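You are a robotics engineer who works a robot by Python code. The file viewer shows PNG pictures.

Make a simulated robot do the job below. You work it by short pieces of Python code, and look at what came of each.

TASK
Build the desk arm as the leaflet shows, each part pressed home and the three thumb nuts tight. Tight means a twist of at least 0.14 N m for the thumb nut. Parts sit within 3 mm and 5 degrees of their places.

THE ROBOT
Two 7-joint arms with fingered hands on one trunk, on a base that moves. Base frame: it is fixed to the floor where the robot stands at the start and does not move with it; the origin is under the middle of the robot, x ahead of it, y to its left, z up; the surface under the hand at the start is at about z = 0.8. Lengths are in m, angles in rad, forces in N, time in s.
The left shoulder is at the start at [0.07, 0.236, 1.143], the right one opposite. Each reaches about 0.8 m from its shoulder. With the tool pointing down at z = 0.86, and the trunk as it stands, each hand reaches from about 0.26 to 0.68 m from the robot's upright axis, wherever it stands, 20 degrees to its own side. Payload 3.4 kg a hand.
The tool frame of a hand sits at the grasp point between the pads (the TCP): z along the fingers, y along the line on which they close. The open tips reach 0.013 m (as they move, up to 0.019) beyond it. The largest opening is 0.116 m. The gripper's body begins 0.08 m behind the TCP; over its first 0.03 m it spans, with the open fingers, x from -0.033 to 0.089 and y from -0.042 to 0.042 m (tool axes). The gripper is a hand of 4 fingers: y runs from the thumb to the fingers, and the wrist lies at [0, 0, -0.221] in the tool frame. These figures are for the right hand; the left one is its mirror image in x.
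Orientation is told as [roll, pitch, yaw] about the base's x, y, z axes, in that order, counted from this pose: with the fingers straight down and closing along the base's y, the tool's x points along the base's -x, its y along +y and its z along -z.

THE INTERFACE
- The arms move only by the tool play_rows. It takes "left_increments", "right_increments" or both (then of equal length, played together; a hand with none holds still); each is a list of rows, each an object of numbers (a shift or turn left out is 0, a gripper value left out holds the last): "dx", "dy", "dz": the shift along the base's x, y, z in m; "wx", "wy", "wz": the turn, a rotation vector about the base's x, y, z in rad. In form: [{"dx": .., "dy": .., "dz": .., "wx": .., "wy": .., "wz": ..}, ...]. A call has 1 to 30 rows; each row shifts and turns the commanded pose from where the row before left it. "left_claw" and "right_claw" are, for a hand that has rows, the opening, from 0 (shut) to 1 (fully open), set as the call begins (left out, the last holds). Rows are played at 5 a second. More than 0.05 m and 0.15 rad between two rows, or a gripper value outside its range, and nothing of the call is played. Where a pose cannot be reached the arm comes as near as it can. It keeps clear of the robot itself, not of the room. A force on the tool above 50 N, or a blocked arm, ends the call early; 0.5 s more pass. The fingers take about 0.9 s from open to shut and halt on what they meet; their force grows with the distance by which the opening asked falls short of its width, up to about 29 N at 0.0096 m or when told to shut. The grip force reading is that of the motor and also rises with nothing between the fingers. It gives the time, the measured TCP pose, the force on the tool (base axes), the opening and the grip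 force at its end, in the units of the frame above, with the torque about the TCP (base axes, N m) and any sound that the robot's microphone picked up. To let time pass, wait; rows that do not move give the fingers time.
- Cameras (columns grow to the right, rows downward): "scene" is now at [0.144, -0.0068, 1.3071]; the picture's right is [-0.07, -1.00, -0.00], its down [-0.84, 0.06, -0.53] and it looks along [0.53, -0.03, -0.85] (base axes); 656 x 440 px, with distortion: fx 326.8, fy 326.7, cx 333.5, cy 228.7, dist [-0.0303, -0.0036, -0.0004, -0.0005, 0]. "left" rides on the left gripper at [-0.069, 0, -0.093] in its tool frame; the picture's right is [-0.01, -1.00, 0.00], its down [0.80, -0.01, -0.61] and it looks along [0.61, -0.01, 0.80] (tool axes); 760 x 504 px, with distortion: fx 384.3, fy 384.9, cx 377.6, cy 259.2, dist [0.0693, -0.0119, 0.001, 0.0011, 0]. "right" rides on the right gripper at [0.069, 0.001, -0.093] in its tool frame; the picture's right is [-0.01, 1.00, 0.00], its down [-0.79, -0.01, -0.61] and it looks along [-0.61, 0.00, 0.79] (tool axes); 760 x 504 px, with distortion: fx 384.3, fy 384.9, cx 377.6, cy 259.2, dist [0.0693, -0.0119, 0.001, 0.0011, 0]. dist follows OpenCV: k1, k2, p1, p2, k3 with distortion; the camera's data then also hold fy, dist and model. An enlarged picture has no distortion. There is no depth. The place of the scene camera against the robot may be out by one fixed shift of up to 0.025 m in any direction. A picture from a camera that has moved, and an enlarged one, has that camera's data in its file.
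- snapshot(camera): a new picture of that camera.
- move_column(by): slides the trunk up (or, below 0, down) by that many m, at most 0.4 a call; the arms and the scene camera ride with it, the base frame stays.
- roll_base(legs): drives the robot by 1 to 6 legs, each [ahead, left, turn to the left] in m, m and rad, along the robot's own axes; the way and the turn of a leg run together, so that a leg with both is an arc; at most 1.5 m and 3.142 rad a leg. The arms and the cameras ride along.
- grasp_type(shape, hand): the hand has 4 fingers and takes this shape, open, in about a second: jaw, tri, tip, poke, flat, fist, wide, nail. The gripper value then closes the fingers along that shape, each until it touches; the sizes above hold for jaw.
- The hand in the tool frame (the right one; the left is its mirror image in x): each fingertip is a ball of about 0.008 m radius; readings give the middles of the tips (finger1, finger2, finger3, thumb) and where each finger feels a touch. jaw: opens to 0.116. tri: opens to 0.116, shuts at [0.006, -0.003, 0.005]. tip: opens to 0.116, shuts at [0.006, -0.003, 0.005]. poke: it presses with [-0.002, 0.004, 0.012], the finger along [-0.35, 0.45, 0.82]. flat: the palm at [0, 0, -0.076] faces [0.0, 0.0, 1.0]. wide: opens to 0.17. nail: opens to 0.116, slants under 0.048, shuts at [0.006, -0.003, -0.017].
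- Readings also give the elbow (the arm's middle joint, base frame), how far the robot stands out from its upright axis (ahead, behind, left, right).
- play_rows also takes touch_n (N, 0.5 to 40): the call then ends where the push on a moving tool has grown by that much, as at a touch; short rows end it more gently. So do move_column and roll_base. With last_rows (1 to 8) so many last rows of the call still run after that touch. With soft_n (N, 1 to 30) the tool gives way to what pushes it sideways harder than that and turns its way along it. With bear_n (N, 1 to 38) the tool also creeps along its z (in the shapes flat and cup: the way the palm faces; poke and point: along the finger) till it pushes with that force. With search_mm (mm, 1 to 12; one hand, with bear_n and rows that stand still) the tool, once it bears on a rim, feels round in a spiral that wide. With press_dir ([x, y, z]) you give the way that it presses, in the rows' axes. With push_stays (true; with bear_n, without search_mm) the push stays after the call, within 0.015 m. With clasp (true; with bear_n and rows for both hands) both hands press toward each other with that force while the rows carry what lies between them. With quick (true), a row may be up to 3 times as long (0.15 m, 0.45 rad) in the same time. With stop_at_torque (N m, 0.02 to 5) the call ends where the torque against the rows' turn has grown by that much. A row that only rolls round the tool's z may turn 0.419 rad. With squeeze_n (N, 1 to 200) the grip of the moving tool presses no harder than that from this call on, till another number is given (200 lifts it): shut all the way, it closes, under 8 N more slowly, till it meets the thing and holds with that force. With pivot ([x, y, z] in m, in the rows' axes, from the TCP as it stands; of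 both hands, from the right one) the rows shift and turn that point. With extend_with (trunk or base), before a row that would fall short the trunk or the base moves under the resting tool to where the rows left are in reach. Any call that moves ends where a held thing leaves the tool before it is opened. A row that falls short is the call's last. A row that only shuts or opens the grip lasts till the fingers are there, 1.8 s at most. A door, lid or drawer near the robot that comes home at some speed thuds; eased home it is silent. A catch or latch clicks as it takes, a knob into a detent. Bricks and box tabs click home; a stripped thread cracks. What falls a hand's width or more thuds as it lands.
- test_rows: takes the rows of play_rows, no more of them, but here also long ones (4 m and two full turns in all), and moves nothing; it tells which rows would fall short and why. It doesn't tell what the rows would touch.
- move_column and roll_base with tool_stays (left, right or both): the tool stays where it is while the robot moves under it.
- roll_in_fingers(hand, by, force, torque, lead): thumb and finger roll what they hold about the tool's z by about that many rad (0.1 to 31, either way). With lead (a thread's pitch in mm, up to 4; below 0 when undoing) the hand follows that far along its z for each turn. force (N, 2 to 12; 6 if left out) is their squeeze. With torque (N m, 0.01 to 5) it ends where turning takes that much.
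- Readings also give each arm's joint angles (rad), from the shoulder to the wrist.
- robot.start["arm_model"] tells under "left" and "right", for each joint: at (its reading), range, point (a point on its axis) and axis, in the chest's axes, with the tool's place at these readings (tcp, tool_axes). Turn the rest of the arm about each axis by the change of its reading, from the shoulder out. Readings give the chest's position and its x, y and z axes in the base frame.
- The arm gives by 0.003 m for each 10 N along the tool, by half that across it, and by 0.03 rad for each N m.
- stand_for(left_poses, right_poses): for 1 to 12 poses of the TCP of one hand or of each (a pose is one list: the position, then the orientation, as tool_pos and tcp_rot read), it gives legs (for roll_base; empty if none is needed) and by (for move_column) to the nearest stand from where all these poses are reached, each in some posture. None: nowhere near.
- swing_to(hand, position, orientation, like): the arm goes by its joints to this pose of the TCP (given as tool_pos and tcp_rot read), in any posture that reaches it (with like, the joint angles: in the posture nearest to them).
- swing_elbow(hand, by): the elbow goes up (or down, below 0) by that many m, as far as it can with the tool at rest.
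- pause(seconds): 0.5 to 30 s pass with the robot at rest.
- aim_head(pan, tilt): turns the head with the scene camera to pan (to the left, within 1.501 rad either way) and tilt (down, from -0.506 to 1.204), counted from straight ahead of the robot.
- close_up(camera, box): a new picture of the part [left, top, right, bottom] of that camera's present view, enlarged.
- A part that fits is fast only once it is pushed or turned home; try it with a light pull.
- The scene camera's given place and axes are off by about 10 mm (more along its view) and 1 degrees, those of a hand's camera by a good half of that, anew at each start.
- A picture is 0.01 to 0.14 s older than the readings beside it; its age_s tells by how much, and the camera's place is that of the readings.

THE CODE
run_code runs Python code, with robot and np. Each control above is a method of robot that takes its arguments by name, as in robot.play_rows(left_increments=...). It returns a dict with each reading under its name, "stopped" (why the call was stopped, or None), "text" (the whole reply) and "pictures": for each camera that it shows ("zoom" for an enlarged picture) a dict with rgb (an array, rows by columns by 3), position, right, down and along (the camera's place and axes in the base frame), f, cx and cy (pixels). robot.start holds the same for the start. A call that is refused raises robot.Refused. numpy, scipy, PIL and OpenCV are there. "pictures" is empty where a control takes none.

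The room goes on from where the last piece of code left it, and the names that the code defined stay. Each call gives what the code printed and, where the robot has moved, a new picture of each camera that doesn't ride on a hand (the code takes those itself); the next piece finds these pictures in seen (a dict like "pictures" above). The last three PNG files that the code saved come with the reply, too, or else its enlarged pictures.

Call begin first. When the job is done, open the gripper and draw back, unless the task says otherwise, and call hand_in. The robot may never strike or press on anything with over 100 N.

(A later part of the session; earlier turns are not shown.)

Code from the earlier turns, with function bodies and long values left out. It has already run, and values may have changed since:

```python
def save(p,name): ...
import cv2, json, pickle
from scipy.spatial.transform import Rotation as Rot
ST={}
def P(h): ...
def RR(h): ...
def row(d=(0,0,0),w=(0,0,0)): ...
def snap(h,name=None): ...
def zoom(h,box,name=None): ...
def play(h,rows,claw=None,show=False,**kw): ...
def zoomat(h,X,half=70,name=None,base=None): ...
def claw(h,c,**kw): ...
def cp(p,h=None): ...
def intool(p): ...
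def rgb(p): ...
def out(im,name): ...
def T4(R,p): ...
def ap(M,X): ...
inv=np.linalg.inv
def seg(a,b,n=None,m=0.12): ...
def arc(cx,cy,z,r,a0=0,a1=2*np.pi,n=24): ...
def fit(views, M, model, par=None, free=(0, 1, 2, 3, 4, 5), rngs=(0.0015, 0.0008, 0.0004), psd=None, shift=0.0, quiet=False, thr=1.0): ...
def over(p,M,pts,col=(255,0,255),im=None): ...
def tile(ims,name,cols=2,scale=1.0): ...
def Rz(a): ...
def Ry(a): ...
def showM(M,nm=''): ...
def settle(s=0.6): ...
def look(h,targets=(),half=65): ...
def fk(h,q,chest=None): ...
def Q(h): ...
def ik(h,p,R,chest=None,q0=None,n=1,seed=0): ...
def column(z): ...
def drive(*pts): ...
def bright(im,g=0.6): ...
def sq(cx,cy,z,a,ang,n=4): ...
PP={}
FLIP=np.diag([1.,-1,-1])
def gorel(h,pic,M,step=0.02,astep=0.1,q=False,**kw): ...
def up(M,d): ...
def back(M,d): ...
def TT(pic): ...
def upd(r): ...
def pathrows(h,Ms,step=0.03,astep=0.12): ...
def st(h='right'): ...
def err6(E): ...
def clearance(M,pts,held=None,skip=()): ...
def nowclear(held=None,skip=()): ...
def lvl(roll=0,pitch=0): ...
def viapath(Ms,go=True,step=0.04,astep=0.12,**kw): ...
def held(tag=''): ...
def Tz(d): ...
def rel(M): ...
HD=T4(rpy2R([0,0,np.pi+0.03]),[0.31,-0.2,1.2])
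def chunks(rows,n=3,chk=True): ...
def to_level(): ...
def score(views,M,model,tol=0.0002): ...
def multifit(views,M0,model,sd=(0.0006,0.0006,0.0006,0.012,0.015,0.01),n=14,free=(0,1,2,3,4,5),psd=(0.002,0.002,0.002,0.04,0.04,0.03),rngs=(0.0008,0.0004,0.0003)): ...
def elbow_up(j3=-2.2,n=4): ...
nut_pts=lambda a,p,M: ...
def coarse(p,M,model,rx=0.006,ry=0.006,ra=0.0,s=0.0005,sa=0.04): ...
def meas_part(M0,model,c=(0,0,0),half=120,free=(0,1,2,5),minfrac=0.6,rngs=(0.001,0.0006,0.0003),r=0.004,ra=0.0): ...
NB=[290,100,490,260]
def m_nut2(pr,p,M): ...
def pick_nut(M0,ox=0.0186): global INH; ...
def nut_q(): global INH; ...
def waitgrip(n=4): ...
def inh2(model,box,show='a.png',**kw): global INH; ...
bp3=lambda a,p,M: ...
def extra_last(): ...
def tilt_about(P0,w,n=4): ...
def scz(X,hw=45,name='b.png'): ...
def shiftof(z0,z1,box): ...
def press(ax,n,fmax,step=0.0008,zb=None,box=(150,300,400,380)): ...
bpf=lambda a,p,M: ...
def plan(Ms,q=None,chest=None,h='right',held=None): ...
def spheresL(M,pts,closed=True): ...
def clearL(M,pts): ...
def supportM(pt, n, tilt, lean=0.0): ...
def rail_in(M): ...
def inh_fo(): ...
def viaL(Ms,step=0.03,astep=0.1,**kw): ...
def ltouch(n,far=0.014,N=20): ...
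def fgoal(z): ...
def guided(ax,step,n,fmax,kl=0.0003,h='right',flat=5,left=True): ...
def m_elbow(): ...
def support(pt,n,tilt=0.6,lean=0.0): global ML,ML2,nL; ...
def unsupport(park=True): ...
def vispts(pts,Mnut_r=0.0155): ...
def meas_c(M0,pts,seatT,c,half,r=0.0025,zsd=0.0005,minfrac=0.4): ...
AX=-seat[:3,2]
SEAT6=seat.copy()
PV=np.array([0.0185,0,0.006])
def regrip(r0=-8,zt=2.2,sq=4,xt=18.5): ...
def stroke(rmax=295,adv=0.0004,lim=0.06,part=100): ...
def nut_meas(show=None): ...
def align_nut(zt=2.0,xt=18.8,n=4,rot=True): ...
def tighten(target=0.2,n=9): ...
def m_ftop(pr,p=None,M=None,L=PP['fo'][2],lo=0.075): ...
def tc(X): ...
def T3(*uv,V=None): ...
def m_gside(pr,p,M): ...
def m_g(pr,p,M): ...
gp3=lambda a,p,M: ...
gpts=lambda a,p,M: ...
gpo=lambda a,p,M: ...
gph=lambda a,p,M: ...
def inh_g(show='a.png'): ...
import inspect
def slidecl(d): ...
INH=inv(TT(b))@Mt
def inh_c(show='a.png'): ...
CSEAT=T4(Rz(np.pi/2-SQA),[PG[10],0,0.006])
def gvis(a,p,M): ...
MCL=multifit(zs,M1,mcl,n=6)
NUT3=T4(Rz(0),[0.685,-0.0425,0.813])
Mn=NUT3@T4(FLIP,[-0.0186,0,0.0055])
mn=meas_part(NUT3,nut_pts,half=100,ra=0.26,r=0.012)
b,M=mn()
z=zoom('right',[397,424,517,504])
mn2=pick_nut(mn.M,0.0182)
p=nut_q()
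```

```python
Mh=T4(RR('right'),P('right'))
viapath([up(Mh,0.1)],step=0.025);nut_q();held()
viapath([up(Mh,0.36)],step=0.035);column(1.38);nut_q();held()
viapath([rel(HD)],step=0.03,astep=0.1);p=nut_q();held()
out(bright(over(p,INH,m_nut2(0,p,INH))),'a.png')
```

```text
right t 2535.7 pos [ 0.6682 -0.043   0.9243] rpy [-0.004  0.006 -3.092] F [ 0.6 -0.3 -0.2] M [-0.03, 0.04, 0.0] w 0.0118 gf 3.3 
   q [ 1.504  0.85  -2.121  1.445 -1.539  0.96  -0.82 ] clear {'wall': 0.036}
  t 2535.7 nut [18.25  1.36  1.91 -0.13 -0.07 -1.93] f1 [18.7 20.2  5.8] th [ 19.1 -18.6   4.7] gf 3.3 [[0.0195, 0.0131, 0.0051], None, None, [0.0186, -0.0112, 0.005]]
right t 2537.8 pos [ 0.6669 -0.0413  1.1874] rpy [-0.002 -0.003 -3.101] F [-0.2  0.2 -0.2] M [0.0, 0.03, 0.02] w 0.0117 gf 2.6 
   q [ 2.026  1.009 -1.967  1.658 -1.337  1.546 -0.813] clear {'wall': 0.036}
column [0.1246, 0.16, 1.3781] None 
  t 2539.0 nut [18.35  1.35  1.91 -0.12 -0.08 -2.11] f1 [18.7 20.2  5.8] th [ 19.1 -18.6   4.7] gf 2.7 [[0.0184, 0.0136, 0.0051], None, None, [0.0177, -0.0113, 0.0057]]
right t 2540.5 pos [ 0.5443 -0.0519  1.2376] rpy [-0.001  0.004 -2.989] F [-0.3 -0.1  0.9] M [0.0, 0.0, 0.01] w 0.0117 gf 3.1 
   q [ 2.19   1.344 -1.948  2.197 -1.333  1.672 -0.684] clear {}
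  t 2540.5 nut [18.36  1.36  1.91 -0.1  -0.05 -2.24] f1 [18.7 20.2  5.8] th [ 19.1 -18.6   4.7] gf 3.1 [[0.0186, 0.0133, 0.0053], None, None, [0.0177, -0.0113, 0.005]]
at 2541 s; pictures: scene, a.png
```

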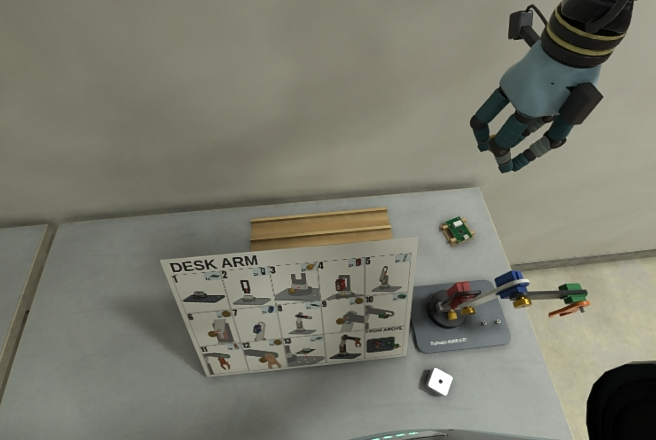

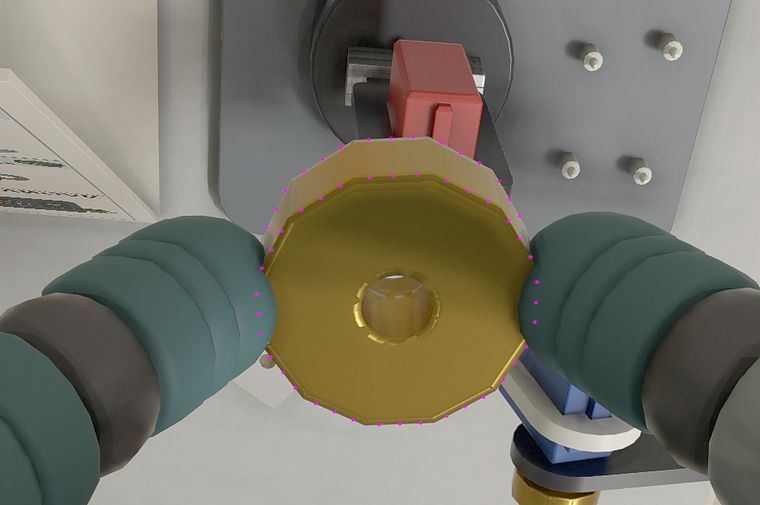

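```python
drive((-0.06,0.15,0.18),(-0.08,0.06,0.05),(-0.075,-0.13,-0.2));nut_q();held()
to_level();p=nut_q();held()
out(bright(over(p,INH,m_nut2(0,p,INH))),'a.png')
print(PV,AX);showM(SEAT6,'old seat');print(SEAT6[:3,:3].round(3))
stud0=ap(MCL,[0,0,0]);print(stud0)
q=Q('right')
for roll in (0,60,120,180,240,295):
    R=lvl(np.radians(roll));Mx=T4(R,stud0-R@np.array([0.0185,0,0.015]));q=plan([Mx],q)
```

```text
base [-0.0749 -0.1309 -0.195 ] None 
  t 2544.9 nut [18.27  1.21  1.91 -1.58  0.91 -2.85] f1 [18.7 20.2  5.8] th [ 19.1 -18.6   4.7] gf 3.4 [[0.0192, 0.0145, 0.0054], None, None, [0.0183, -0.0106, 0.0051]]
right t 2545.8 pos [ 0.2355 -0.4885  1.2394] rpy [-0.002  0.003  2.898] F [-0.3  0.2  0.9] M [0.03, -0.01, 0.01] w 0.0117 gf 3.1 
   q [ 2.187  1.321 -1.944  2.187 -1.325  1.667 -0.674] clear {}
right t 2547.1 pos [ 0.2427 -0.5408  1.1799] rpy [0.002 0.398 2.939] F [-0.2 -0.7 -0.5] M [0.01, -0.03, -0.01] w 0.0117 gf 2.1 
   q [ 2.065  1.752 -2.018  2.436 -1.859  1.361 -0.845] clear {}
    [ 1.96   1.682 -2.142  2.321 -1.689  0.789 -1.192]
    [ 1.834  1.588 -2.274  2.196 -1.529  0.169 -1.529]
    [ 1.646  1.484 -2.321  2.087 -1.3   -0.445 -1.894]
    [ 1.201  1.347 -2.176  1.93  -1.141 -1.122 -2.176]
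right t 2554.2 pos [ 0.3509 -0.5923  1.0996] rel.level [-0.2768  0.0032 -0.0048] F [ 0.6 -0.2 -0.2] M [0.0, 0.01, 0.01] w 0.0115 gf 3.1 
  t 2554.2 nut [18.17  1.13  1.91 -1.13  0.96 -3.12] f1 [18.7 20.2  5.8] th [ 19.1 -18.6   4.7] gf 3.1 [[0.0195, 0.0147, 0.0045], None, None, [0.0176, -0.0106, 0.0045]]
[0.0185 0.     0.006 ] [0.9973 0.0671 0.0298]
old seat [ 0.4054 -0.1261  1.0365] euler [ 2.6148 -1.5363 -2.5473]
[[-0.029 -0.068 -0.997]
 [-0.019  0.998 -0.067]
 [ 0.999  0.017 -0.03 ]]
[ 0.4044 -0.2506  1.0087]
   [ 0.389 -0.252  0.99 ] q [ 0.62  0.45 -1.78  1.5  -1.18 -1.22 -2.56] elbow [ 0.07 -0.5   1.17] mg 0.44 {'bl': 0.074, 'fa': 0.022, 'cl': 0.001, 'gr': -0.008}
   [ 0.388 -0.236  0.999] q [ 0.49  0.44 -1.6   1.53 -1.26 -1.13 -1.61] elbow [ 0.05 -0.49  1.15] mg 0.84 {'up': 0.069, 'bl': 0.057, 'fa': 0.022, 'cl': 0.0, 'gr': -0.007}
   [ 0.388 -0.236  1.018] q [ 0.35  0.46 -1.4   1.61 -1.34 -1.01 -0.66] elbow [ 0.02 -0.49  1.14] mg 0.86 {'up': 0.074, 'bl': 0.063, 'fa': 0.022, 'cl': 0.001, 'gr': -0.008}
   [ 0.389 -0.252  1.027] q [ 0.19  0.48 -1.19  1.67 -1.44 -0.86  0.35] elbow [-0.02 -0.49  1.13] mg 0.84 {'up': 0.075, 'bl': 0.066, 'fa': 0.022, 'cl': 0.001, 'gr': -0.008}
   [ 0.391 -0.268  1.018] q [-0.02  0.39 -0.89  1.65 -1.68 -0.64  1.46] elbow [-0.06 -0.46  1.12] mg 0.79 {'fa': 0.022, 'cl': 0.0, 'gr': -0.008}
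   [ 0.391 -0.269  1.001] q [-0.08  0.31 -0.8   1.57 -1.87 -0.57  2.54] elbow [-0.07 -0.44  1.11] mg 0.46 {'fa': 0.022, 'cl': 0.0, 'gr': -0.008}
at 2554 s; pictures: scene, a.png
```

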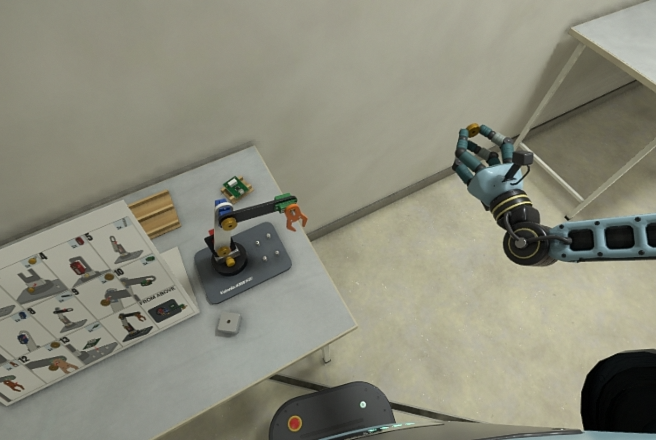

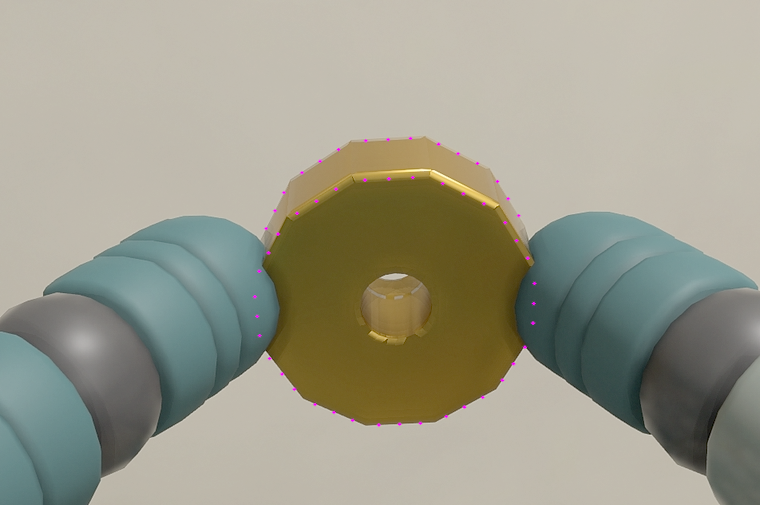

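```python
R0=lvl(0);Mv=T4(R0,stud0-R0@np.array([0.055,0,0.05]))
viapath([T4(lvl(),[0.33,-0.45,1.04]),back(Mv,0.04),Mv],step=0.03);nut_q();held()
def clm(a,p,M):
    r,s,ang,ky,ty,by=PP['cl'];ang*=10;kx,tx,bx=-0.057,-0.085,-0.026;r=0.0149
    c=ap(inv(M),p['position'])
    o=[arc(0,0,0.011,0.002,0,2*np.pi,14),sq(0,0,0,s+0.0002,ang)]
    for th in np.linspace(-np.pi/2,np.pi/2,12):
        n=np.array([np.cos(th),np.sin(th)]);z=-0.0052 if (c[:2]-n*r)@n>0 else -0.0003
        o.append(np.array([[r*n[0],r*n[1],z,-n[1],n[0],0]]))
    for g in(1,-1):
        for a_,b_ in (((0,g*r),(bx,g*r)),((bx,g*by),(kx,g*ky))):
            a_=np.array(a_);b_=np.array(b_);t=(b_-a_)/np.linalg.norm(b_-a_);n=np.array([t[1],-t[0]]);n*=np.sign(n[1]*g)
            z=-0.0052 if (c[:2]-a_)@n>0 else -0.0003
            o.append(seg((*a_,z),(*b_,z),8))
    return np.vstack(o)
V=[]
for rot in ((0,0,0),(0,0,0.22),(0,0,-0.22),(0,0,0)):
    Rr=T4(np.eye(3),stud0)@T4(Rot.from_rotvec(rot).as_matrix(),[0,0,0])@T4(np.eye(3),-stud0)
    viapath([Rr@Mv],step=0.025);b,zs=look('right',[stud0+[0,0,-0.012]],130);V.append(zs[0])
M1=coarse(V[0],MCL,clm,0.004,0.004,0,s=0.00025)
MCL2=multifit(V[:3],M1,clm,n=8);showM(MCL2,'claw');print(MCL2[:3,2])
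tile([bright(over(v,MCL2,clm(0,v,MCL2))) for v in V],'a.png');nut_q()
```

```text
right t 2563.3 pos [ 0.3554 -0.2522  0.9543] rel.level [-0.002  -0.0017  0.0042] F [-0.6  0.   0.1] M [0.0, 0.02, -0.01] w 0.0114 gf 2.9 
   q [ 0.67   0.213 -1.035  1.449  0.674 -1.646 -0.822] clear {'up': 0.08, 'bl': 0.063, 'fa': 0.025, 'cl': 0.006, 'gr': 0.003}
  t 2563.3 nut [18.44  1.18  1.91 -0.9   2.36 -3.96] f1 [18.6 19.9  3.8] th [ 19.2 -17.2   5.1] gf 2.9 [[0.0188, 0.0136, 0.005], None, None, [0.0181, -0.0105, 0.005]]
right t 2563.9 pos [ 0.3545 -0.2525  0.954 ] rel.level [-0.001   0.0041  0.0007] F [0.6 0.2 0.4] M [0.01, 0.0, 0.01] w 0.0114 gf 3.0 
   q [ 0.667  0.222 -1.037  1.461  0.667 -1.644 -0.819] clear {'bl': 0.066, 'fa': 0.026, 'cl': 0.006, 'gr': 0.004}
right t 2565.3 pos [ 0.3564 -0.2645  0.9514] rel.level [ 0.22    0.0011 -0.003 ] F [-0.1 -0.6  0.8] M [0.01, 0.0, 0.0] w 0.0114 gf 3.5 
   q [ 0.696  0.258 -1.07   1.456  0.712 -1.62  -1.037] clear {'bl': 0.078, 'fa': 0.024, 'cl': 0.003, 'gr': 0.002}
right t 2567.5 pos [ 0.3561 -0.2448  0.9537] rel.level [-0.221  -0.0049 -0.0041] F [-1.2  0.3  0.3] M [0.03, -0.01, 0.01] w 0.0114 gf 3.3 
   q [ 0.646  0.173 -1.004  1.429  0.623 -1.669 -0.618] clear {'up': 0.072, 'bl': 0.059, 'fa': 0.023, 'cl': 0.005, 'gr': 0.003}
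right t 2568.9 pos [ 0.3533 -0.2566  0.9547] rel.level [ 0.002  -0.0006  0.0051] F [-0.3  0.4 -0.2] M [-0.01, 0.02, 0.01] w 0.0114 gf 2.7 
   q [ 0.665  0.225 -1.031  1.463  0.674 -1.648 -0.824] clear {'bl': 0.067, 'fa': 0.026, 'cl': 0.007, 'gr': 0.004}
   score 32.9 [ 0.28 -0.27 -1.22  0.55 -1.28  1.05]
   score 29.1 [ 0.91 -0.31  0.59 -2.44  2.14 -1.08]
   score 29.0 [-0.51  0.79 -1.65  4.66 -0.33  1.17]
claw [ 0.4056 -0.2548  1.0097] euler [-1.8694 -1.4463  1.8855]
[-0.9992 -0.0183 -0.0365]
  t 2569.5 nut [18.44  1.2   1.91 -0.73  2.43 -4.05] f1 [18.6 19.9  3.8] th [ 19.2 -17.2   5.1] gf 3.3 [[0.0191, 0.0134, 0.0045], None, None, [0.0174, -0.0102, 0.0044]]
at 2570 s; pictures: scene, a.png
```

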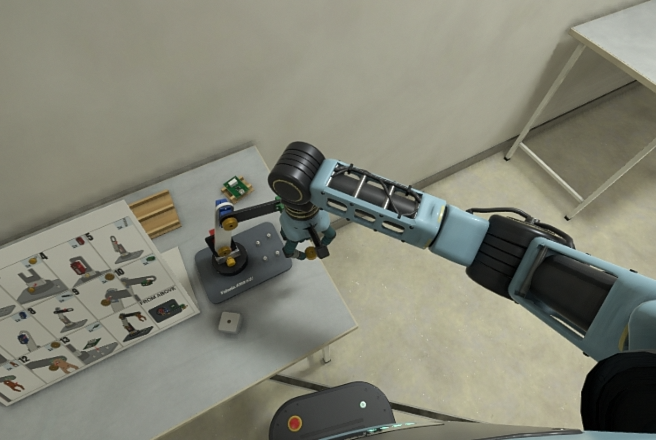

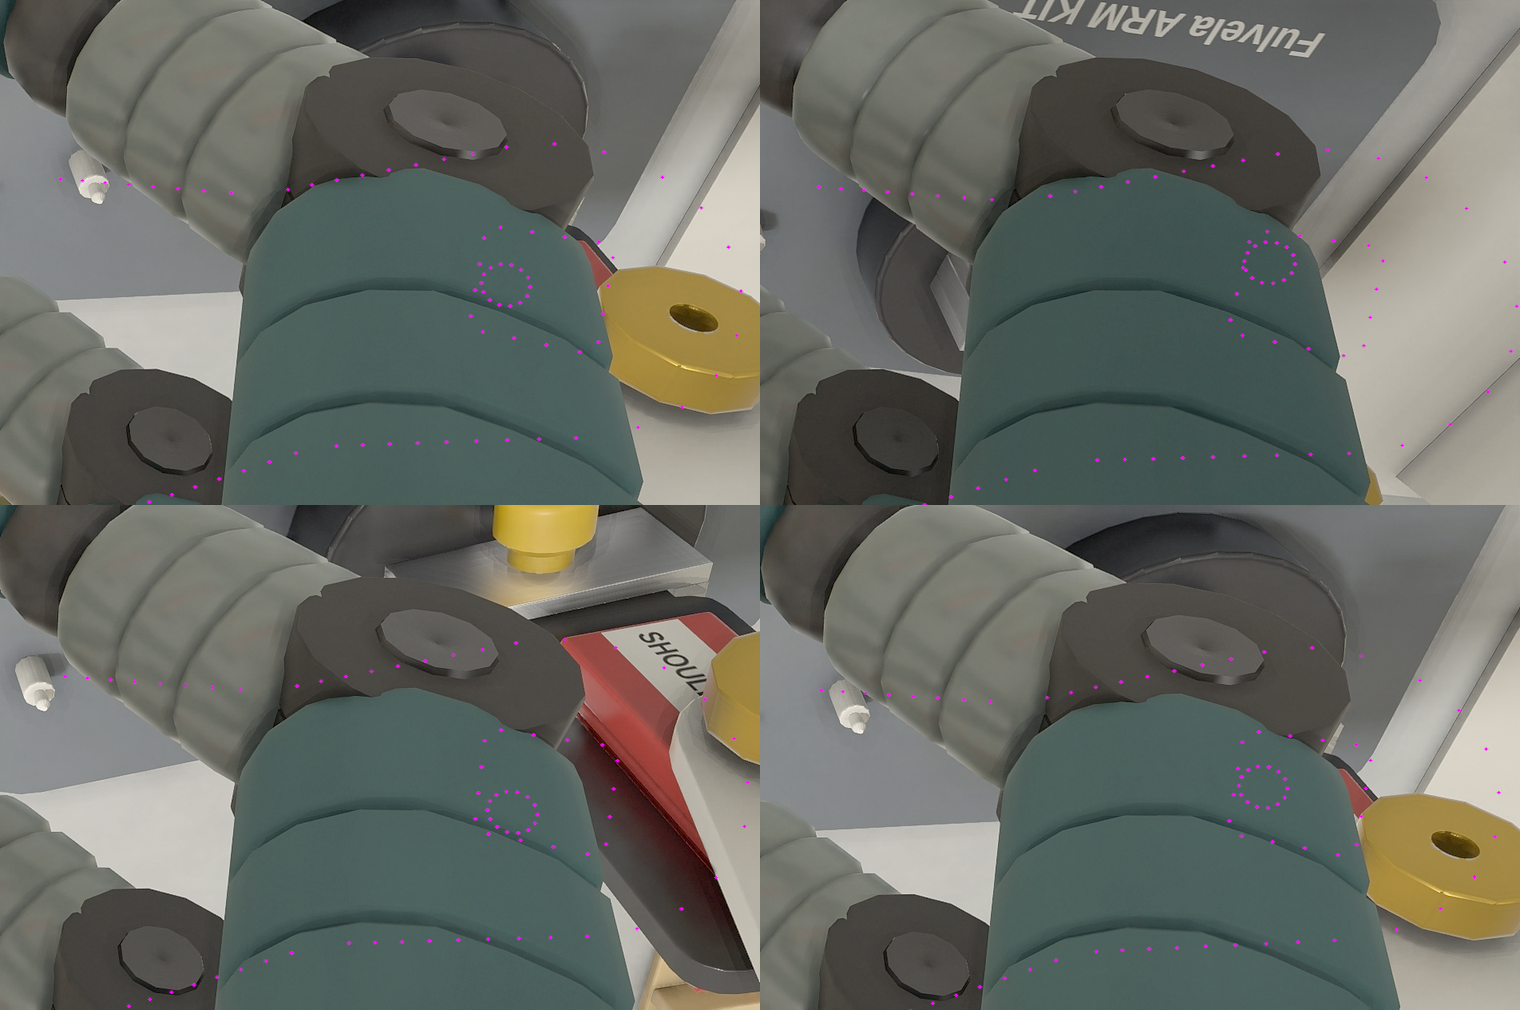

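```python
R0=np.diag([-1.,1.,-1.])
st();print(RR('right').round(3));Mf,_=fk('right',Q('right'));print(Mf.round(3));nowclear()
s=snap('scene');zoomat('scene',stud0,60,'c.png',s)
```

```text
right t 2569.5 pos [ 0.3533 -0.2568  0.9546] rpy [0.003 0.001 0.002] F [ 0.1  0.2 -0.3] M [0.02, 0.02, 0.02] w 0.0114 gf 3.3 
[[-1.    -0.002 -0.001]
 [-0.002  1.     0.003]
 [ 0.001  0.003 -1.   ]]
[[-1.     0.001  0.001  0.352]
 [ 0.001  1.     0.002 -0.255]
 [-0.001  0.002 -1.     0.955]
 [ 0.     0.     0.     1.   ]]
   q [ 0.665  0.227 -1.031  1.463  0.674 -1.649 -0.824] clear {'bl': 0.068, 'fa': 0.027, 'cl': 0.007, 'gr': 0.004}
at 2570 s; pictures: c.png
```

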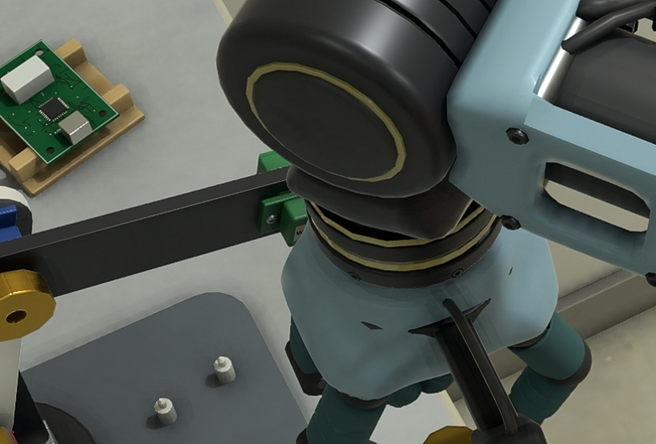

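```python
Mh=T4(RR('right'),P('right'))
viapath([T4(Mh[:3,:3],Mh[:3,3]+[-0.035,0,0])],step=0.008,touch_n=3)
viapath([T4(Mh[:3,:3],[0.31,-0.35,0.97]),T4(Mh[:3,:3],[0.31,-0.48,1.02])],step=0.025);nut_q();held()
Mt=T4(lvl(),[0.33,-0.5,1.06]);q1=ik('right',Mt[:3,3],Mt[:3,:3],q0=np.array([1.042,1.333,-2.094,2.018,-1.401,-1.049,-2.159]))[0][0];q0=Q('right')
for t in np.linspace(0,1,9):
    M_,pts_=fk('right',q0+(q1-q0)*t);print(M_[:3,3].round(3),M_[:3,2].round(2),{k:round(float(v),3) for k,v in clearance(M_,pts_).items() if v<0.12})
s=snap('scene');zoomat('scene',stud0+[0,0.05,-0.03],80,'c.png',s)
```

```text
right t 2571.4 pos [ 0.3182 -0.2562  0.9536] rpy [ 0.003 -0.001  0.002] F [ 0.6  0.5 -0.3] M [-0.01, -0.02, 0.02] w 0.0114 gf 2.4 
   q [ 0.592  0.298 -1.045  1.627  0.656 -1.679 -0.756] clear {'fa': 0.061, 'cl': 0.041, 'gr': 0.035}
right t 2574.7 pos [ 0.3105 -0.4797  1.0201] rpy [0.005 0.001 0.002] F [-0.1 -0.3 -0.5] M [-0.02, 0.0, 0.03] w 0.0114 gf 2.7 
   q [ 0.557  0.86  -0.733  1.82   0.995 -1.669 -1.108] clear {}
  t 2574.7 nut [18.39  1.44  1.91  0.86  2.64 -3.52] f1 [18.6 19.9  3.8] th [ 19.2 -17.2   5.1] gf 2.7 [[0.0188, 0.0136, 0.0054], None, None, [0.018, -0.0109, 0.0047]]
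[ 0.308 -0.479  1.02 ] [-0.  0. -1.] {}
[ 0.326 -0.533  1.007] [ 0.12 -0.3  -0.95] {}
[ 0.345 -0.579  1.013] [ 0.27 -0.54 -0.8 ] {}
[ 0.364 -0.61   1.031] [ 0.44 -0.67 -0.59] {}
[ 0.38  -0.619  1.054] [ 0.62 -0.69 -0.37] {}
[ 0.388 -0.609  1.073] [ 0.78 -0.6  -0.18] {}
[ 0.385 -0.581  1.082] [ 0.91 -0.42 -0.04] {}
[ 0.366 -0.543  1.077] [ 0.98 -0.18  0.01] {}
[ 0.33 -0.5   1.06] [ 1.    0.08 -0.  ] {}
at 2575 s; pictures: scene, c.png
```

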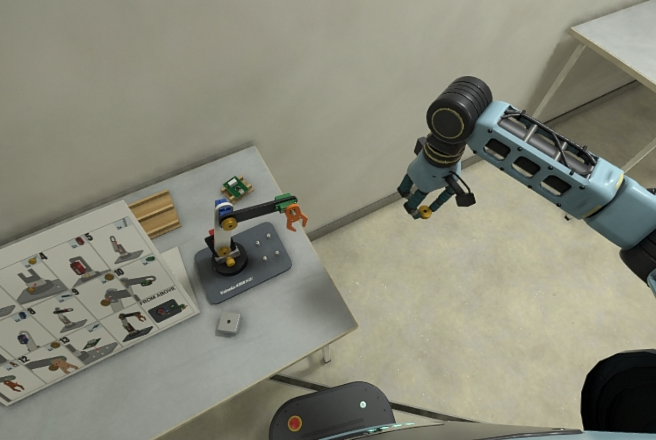

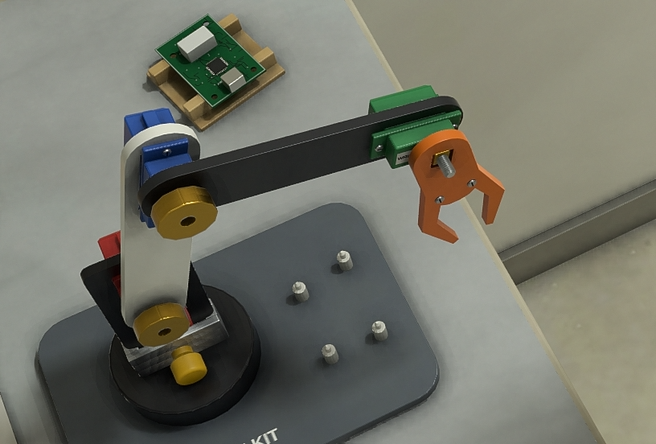

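```python
for k in(4,3,2,1):
    q0=Q('right');Ms=[fk('right',q0+(q1-q0)*t/k)[0] for t in(0.33,0.66,1)]
    if k==1: Ms[-1]=Mt
    chunks(pathrows('right',Ms,0.035,0.1),30);print('   ',Q('right'))
st();nut_q();held()
RL0=lvl(0);Mv=T4(RL0,stud0-RL0@np.array([0.055,0,0.05]))
plan([T4(lvl(),[0.32,-0.42,1.02]),back(Mv,0.04),Mv])
```

```text
[ 0.618  0.958 -1.021  1.859  0.374 -1.541 -1.365]
    [ 0.658  1.056 -1.283  1.885 -0.248 -1.393 -1.651]
    [ 0.656  1.155 -1.499  1.89  -0.873 -1.208 -1.916]
    [ 0.62   1.288 -1.676  1.894 -1.501 -1.007 -2.112]
right t 2584.1 pos [ 0.3305 -0.5009  1.0598] rel.level [0.002  0.0025 0.0013] F [-0.5  0.  -1.2] M [0.0, -0.02, -0.02] w 0.0114 gf 2.9 
  t 2584.1 nut [18.56  1.4   1.9   0.7   1.57 -3.55] f1 [18.6 19.9  3.8] th [ 19.2 -17.2   5.1] gf 2.9 [[0.0186, 0.0144, 0.0047], None, None, [0.0186, -0.0112, 0.004]]
   [ 0.32 -0.42  1.02] q [ 0.52  1.05 -1.69  1.84 -1.44 -1.12 -2.31] elbow [-0.02 -0.61  1.24] mg 0.67 {}
   [ 0.315 -0.258  0.954] q [ 0.37  0.5  -1.69  1.49 -1.42 -1.25 -2.52] elbow [ 0.01 -0.5   1.14] mg 0.48 {'cl': 0.075, 'gr': 0.073}
   [ 0.355 -0.255  0.954] q [ 0.42  0.44 -1.66  1.4  -1.38 -1.18 -2.5 ] elbow [ 0.03 -0.49  1.14] mg 0.50 {'fa': 0.061, 'cl': 0.035, 'gr': 0.04}
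at 2584 s; pictures: scene, 4144_zoom.png
```

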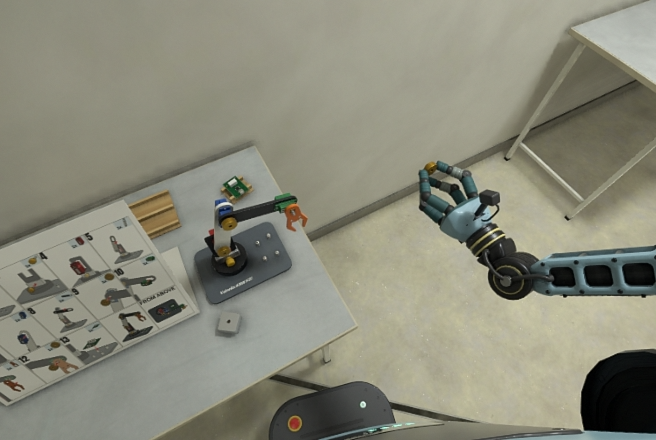

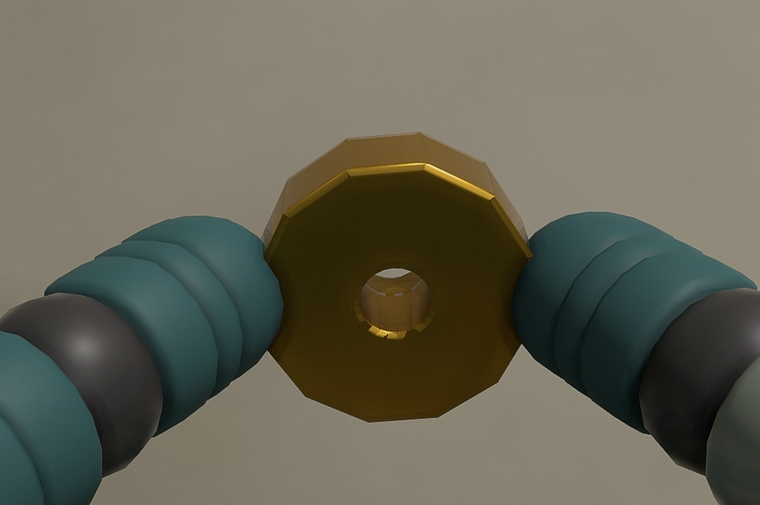

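```python
viapath([T4(lvl(),[0.32,-0.42,1.02]),back(Mv,0.04),Mv],step=0.03);nut_q();held()
V=[]
for rot in ((0,0,0.22),(0,0,-0.22),(0,0,0)):
    Rr=T4(np.eye(3),stud0)@T4(Rot.from_rotvec(rot).as_matrix(),[0,0,0])@T4(np.eye(3),-stud0)
    viapath([Rr@Mv],step=0.025);b,zs=look('right',[stud0+[0,0,-0.012]],130);V.append(zs[0])
M1=coarse(V[2],MCL,clm,0.004,0.004,0,s=0.00025)
MCL2=multifit(V,M1,clm,n=8);showM(MCL2,'claw');print(MCL2[:3,2])
tile([bright(over(v,MCL2,clm(0,v,MCL2))) for v in V],'a.png');p=nut_q()
```

```text
right t 2587.6 pos [ 0.3563 -0.2559  0.9534] rel.level [-0.0008 -0.0077 -0.0014] F [-0.4  0.2 -1. ] M [0.0, -0.02, 0.0] w 0.0114 gf 2.8 
   q [ 0.454  0.452 -1.693  1.428 -1.34  -1.203 -2.51 ] clear {'fa': 0.061, 'cl': 0.036, 'gr': 0.04}
  t 2587.6 nut [18.52  1.39  1.9   0.96  1.24 -4.11] f1 [18.6 19.9  3.8] th [ 19.2 -17.2   5.1] gf 2.8 [[0.0188, 0.0138, 0.0051], None, None, [0.0177, -0.0112, 0.0044]]
right t 2588.6 pos [ 0.3547 -0.2646  0.9533] rel.level [0.216  0.0038 0.0006] F [-0.7  0.9  0.6] M [-0.02, 0.04, -0.04] w 0.0114 gf 2.6 
   q [ 0.552  0.565 -1.782  1.442 -1.494 -1.061 -2.307] clear {'fa': 0.061, 'cl': 0.031, 'gr': 0.042}
right t 2590.8 pos [ 0.3545 -0.2444  0.9542] rel.level [-0.219   0.0037  0.0007] F [0.9 0.7 0.2] M [0.04, 0.02, -0.01] w 0.0114 gf 2.8 
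   q [ 0.377  0.278 -1.621  1.306 -1.271 -1.372 -2.606] clear {'fa': 0.057, 'cl': 0.036, 'gr': 0.04}
right t 2592.3 pos [ 0.3566 -0.2542  0.9555] rel.level [-0.0018  0.0019 -0.0021] F [-0.3  0.3  0.4] M [0.01, -0.04, 0.02] w 0.0114 gf 3.1 
   q [ 0.456  0.442 -1.698  1.412 -1.347 -1.208 -2.499] clear {'fa': 0.059, 'cl': 0.034, 'gr': 0.038}
   score 127.8 [-0.46 -0.27 -0.41  2.41 -1.24  0.39]
   score 127.1 [-0.47 -0.27 -0.42  2.31 -1.12  0.36]
   score 122.6 [-0.24  0.19 -0.39 -3.    0.81  0.35]
claw [ 0.4049 -0.2513  1.0063] euler [-1.8636 -1.4578  1.9122]
[-0.9982 -0.0504 -0.0325]
  t 2592.9 nut [18.62  1.31  1.89  1.41  1.   -4.66] f1 [18.6 19.9  3.8] th [ 19.2 -17.2   5.1] gf 3.4 [[0.0189, 0.0147, 0.0051], None, None, [0.0182, -0.0103, 0.004]]
at 2593 s; pictures: scene, a.png
```

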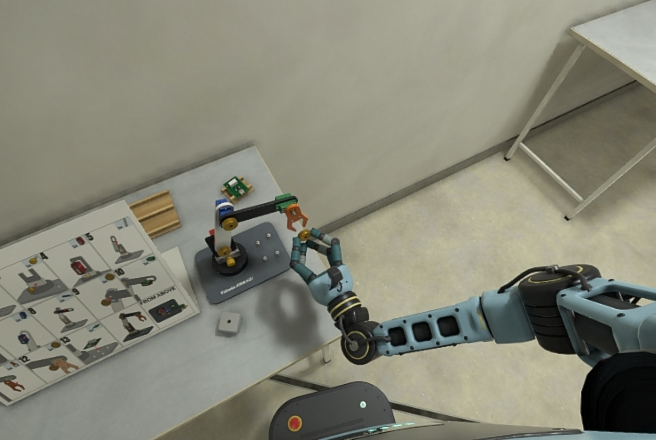

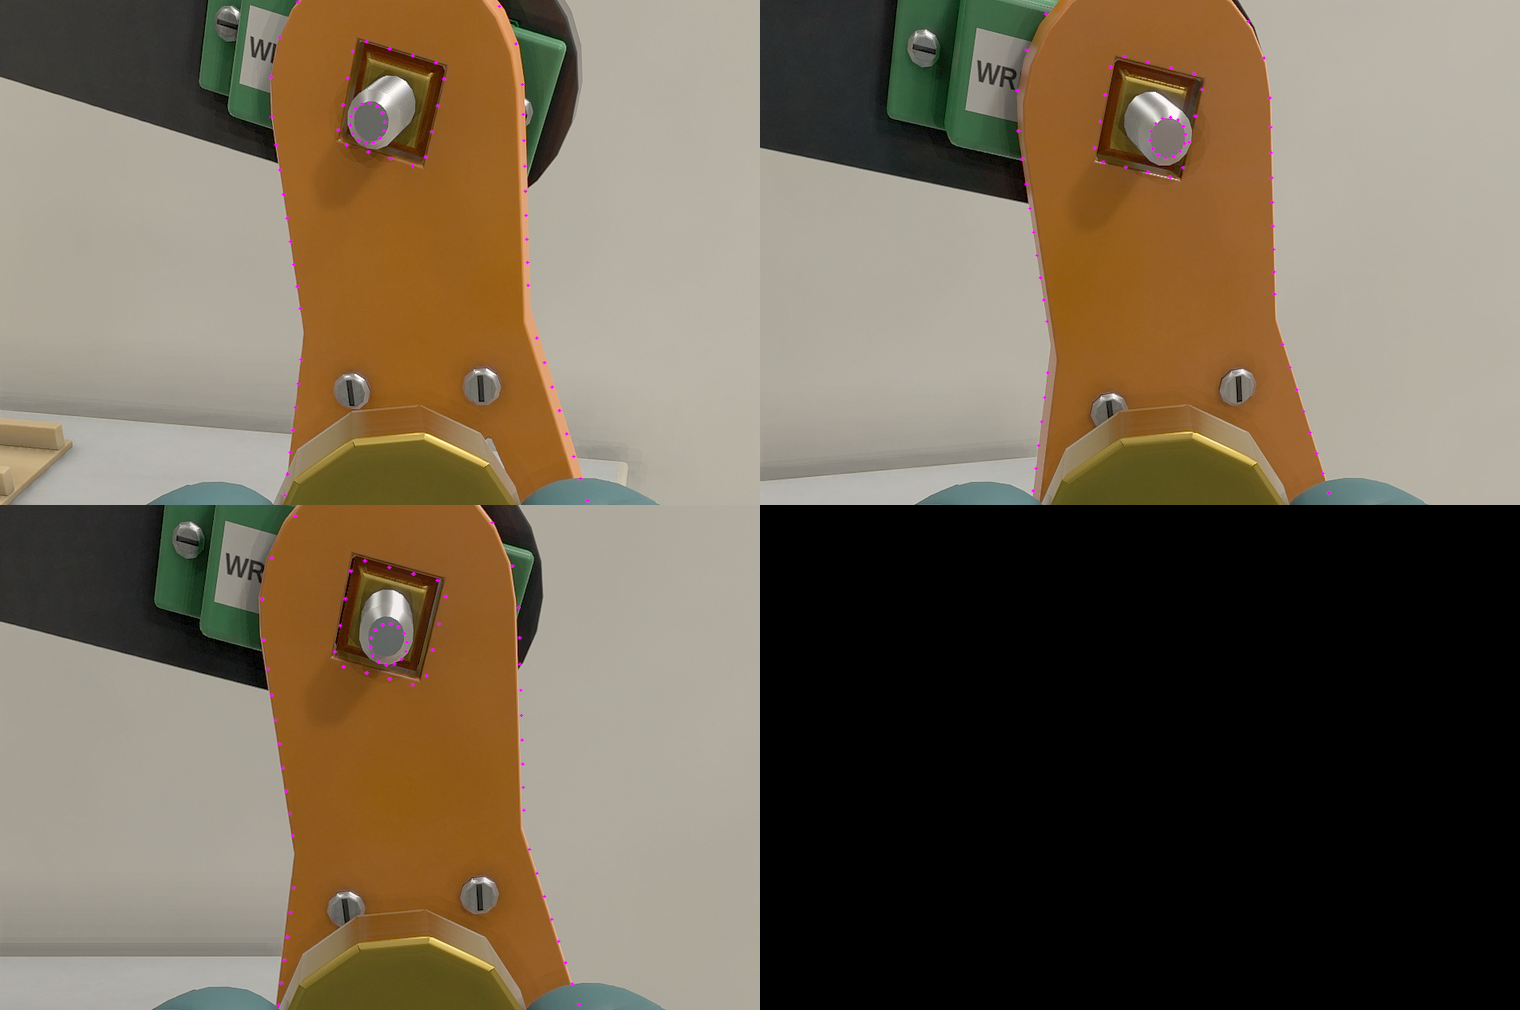

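```python
MGN=MCL2@inv(CSEAT);ptg=ap(MGN,[0.003,0,-0.0322])
support(ptg,MGN[:3,2],0.2);nut_q();held()
# nut frame at its seat: z along the stud, x as the hand holds it now
Rn=(T4(RR('right'),P('right'))@INH)[:3,:3];zc=MCL2[:3,2];xn=Rn[:,0]-zc*(Rn[:,0]@zc);xn/=np.linalg.norm(xn)
NSEAT=inv(MCL2)@T4(np.c_[xn,np.cross(zc,xn),zc],ap(MCL2,[0,0,0.013]))
mcN=meas_c(MCL2,clm,NSEAT,(0,0,0),120,r=0.003,minfrac=0.35)
b,S_=mcN();print(err6(inv(MCL2)@mcN.last));mcN.show('a.png')
print(err6(inv(S_)@TT(b)@INH))
```

```text
left t 2596.1 pos [ 0.4822 -0.2344  1.0741] rpy [-0.196  0.002  0.046] F [-0.1 -0.7 -0.6] M [0.01, -0.01, 0.0] w 0.0 gf 9.8 
   qL [ 1.527  0.206 -1.799  1.094 -1.408  1.162 -0.471] {'up': 0.047, 'bl': 0.052, 'fa': 0.041, 'cl': 0.066, 'gr': 0.042}
left t 2597.6 pos [ 0.4857 -0.242   1.0126] rpy [-0.199 -0.004  0.055] F [0.3 0.1 0.3] M [0.03, 0.0, 0.04] w 0.0 gf 9.8 
   qL [ 1.401  0.11  -1.824  0.915 -1.438  1.075 -0.538] {'up': 0.033, 'bl': 0.035, 'fa': 0.022, 'cl': 0.051, 'gr': 0.015}
   left at 2.4 f 1.6 8
  t 2610.5 nut [18.59  1.26  1.89  1.76  0.83 -4.26] f1 [18.6 19.9  3.8] th [ 19.2 -17.2   5.1] gf 2.6 [[0.019, 0.0139, 0.0051], None, None, [0.0179, -0.0115, 0.0039]]
   good 63 of 63
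[-0.32  1.28  0.76 -0.    0.   -0.01]
[-32.37  -1.93  34.21   3.6    0.82   0.02]
at 2611 s; pictures: scene, a.png
```

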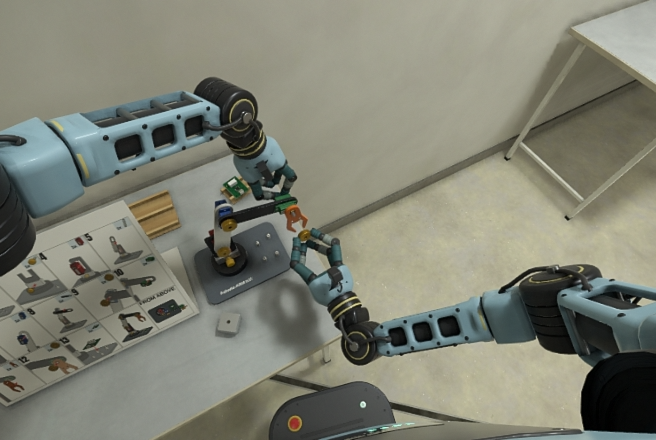

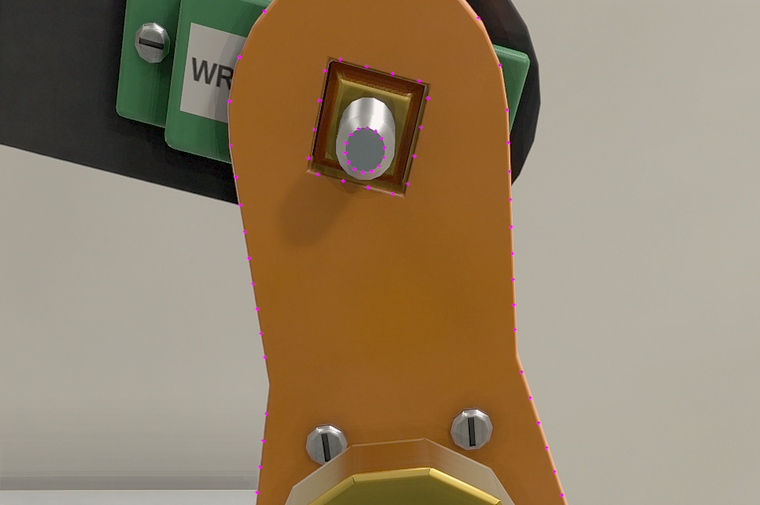

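```python
MCL2=mcN.last.copy();mcN.M=MCL2.copy()
Mn_,e=nut_meas('c.png');INH=Mn_
p=inh2(m_nut2,NB,'b.png',sd=(0.0002,0.0002,0.0003,0.015,0.02,0.01),psd=(0.002,0.002,0.0006,0.02,0.04,0.05),rngs=(0.0005,0.0003,0.0002))
Rn=(T4(RR('right'),P('right'))@INH)[:3,:3];zc=MCL2[:3,2];xn=Rn[:,0]-zc*(Rn[:,0]@zc);xn/=np.linalg.norm(xn)
NSEAT=inv(MCL2)@T4(np.c_[xn,np.cross(zc,xn),zc],ap(MCL2,[0,0,0.013]))
b=cp(snap('right'));gorel('right',b,MCL2@NSEAT@Tz(0.022)@inv(INH),step=0.006,astep=0.05,touch_n=3)
b,zs=look('right',[MCL2[:3,3]],120);z=zs[0]
im=over(z,MCL2,clm(0,z,MCL2));Mh_=TT(b)@INH;out(bright(over(z,Mh_,m_nut2(0,z,Mh_),(0,255,0),im)),'a.png')
```

```text
nut [18.65  1.1   2.01  0.    0.   24.02] score 34
   score 37.2 [-0.28 -0.1  -0.67 -0.82  0.27 -0.77]
   score 35.2 [-0.1  -0.26 -0.25  1.72  0.25 -1.13]
   score 34.3 [-0.29 -0.07 -0.67 -1.05  0.15 -0.51]
   in tool [18.34  1.08  2.68 -0.76 -0.44 24.79] t 2611.1
right t 2613.6 pos [ 0.3666 -0.2488  0.9863] rel.level [-0.016   0.0438  0.001 ] F [-0.6 -0.2 -0.1] M [0.02, -0.01, 0.01] w 0.0114 gf 2.9
at 2614 s; pictures: scene, c.png, b.png, a.png
```

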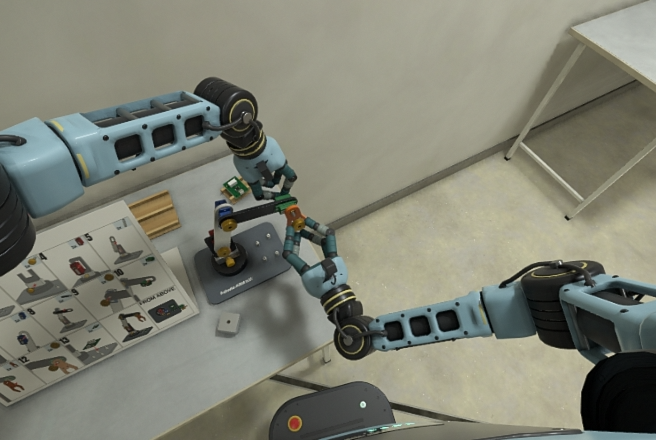

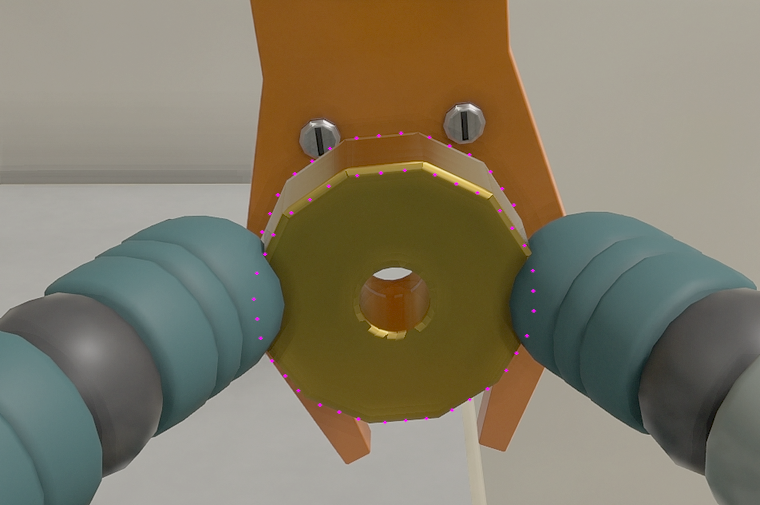

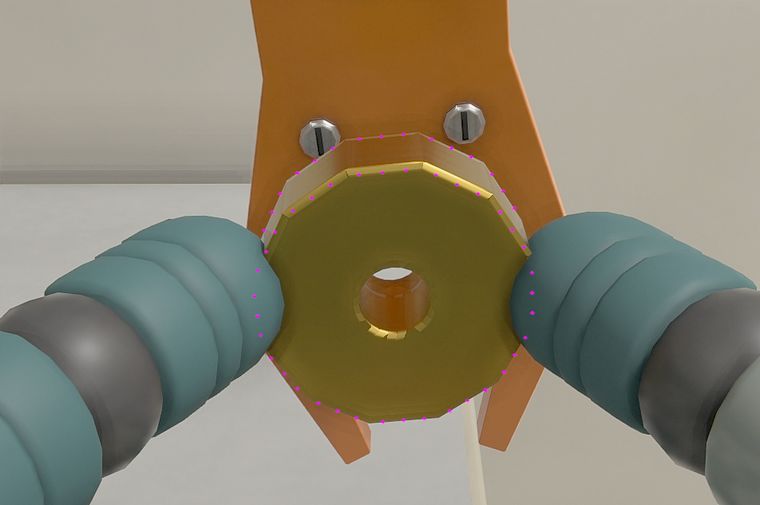

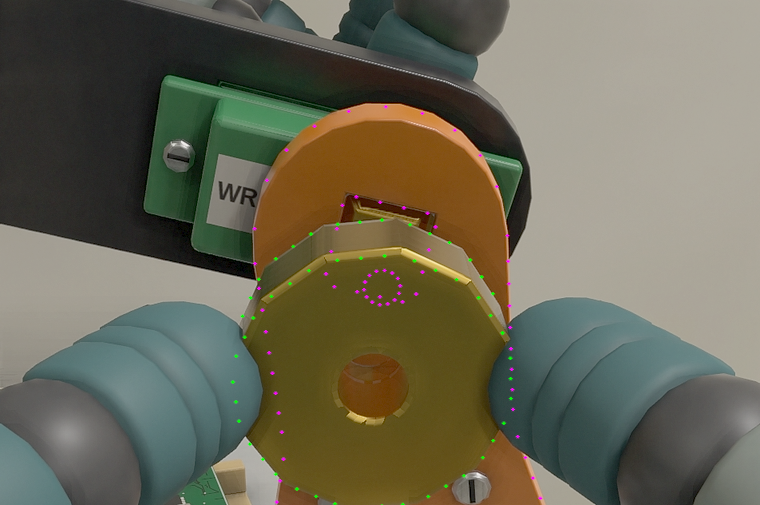

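```python
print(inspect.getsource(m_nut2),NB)
def nut_t(tilt,show='b.png'):
    global INH
    p=intool(zoom('right',NB));best=[]
    for z0 in(0.002,0.003):
        M0=T4(Ry(np.radians(tilt))@FLIP@Rz(np.radians(5.5)),[0.0187,0.0011,z0]);M1=coarse(p,M0,m_nut2,0.001,0.001,0.04,s=0.0002,sa=0.02)
        M,_=fit([p],M1,m_nut2,free=(0,1,2,5),psd=[0.003,0.003,0.002,1,1,0.05],rngs=(0.0005,0.0003,0.0002),quiet=True);best.append((score([p],M,m_nut2),M))
    s,M=max(best,key=lambda t:t[0]);print(tilt,round(s,1),err6(M@T4(FLIP,[0,0,0])))
    return p,M
ims=[]
for t in (0,-3):
    p,M=nut_t(t)
    im=over(p,M,np.vstack([m_nut2(0,p,M),arc(0,0,-0.0005,0.0035,0,2*np.pi,24),arc(0,0,-0.0125,0.0035,0,2*np.pi,24)]));ims.append(cv2.resize(bright(im)[110:440,220:570],None,fx=2,fy=2))
tile(ims,'b.png')
```

```text
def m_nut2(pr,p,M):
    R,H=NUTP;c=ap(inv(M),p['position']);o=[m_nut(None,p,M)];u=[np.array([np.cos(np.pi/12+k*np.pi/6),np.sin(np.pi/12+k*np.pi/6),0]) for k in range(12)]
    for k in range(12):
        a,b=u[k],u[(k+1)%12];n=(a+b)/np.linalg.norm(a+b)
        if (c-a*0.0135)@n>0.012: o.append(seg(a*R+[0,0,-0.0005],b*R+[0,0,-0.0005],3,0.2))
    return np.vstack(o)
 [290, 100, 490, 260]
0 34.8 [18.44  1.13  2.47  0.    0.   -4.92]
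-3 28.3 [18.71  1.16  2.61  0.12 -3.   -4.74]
at 2614 s; pictures: b.png
```

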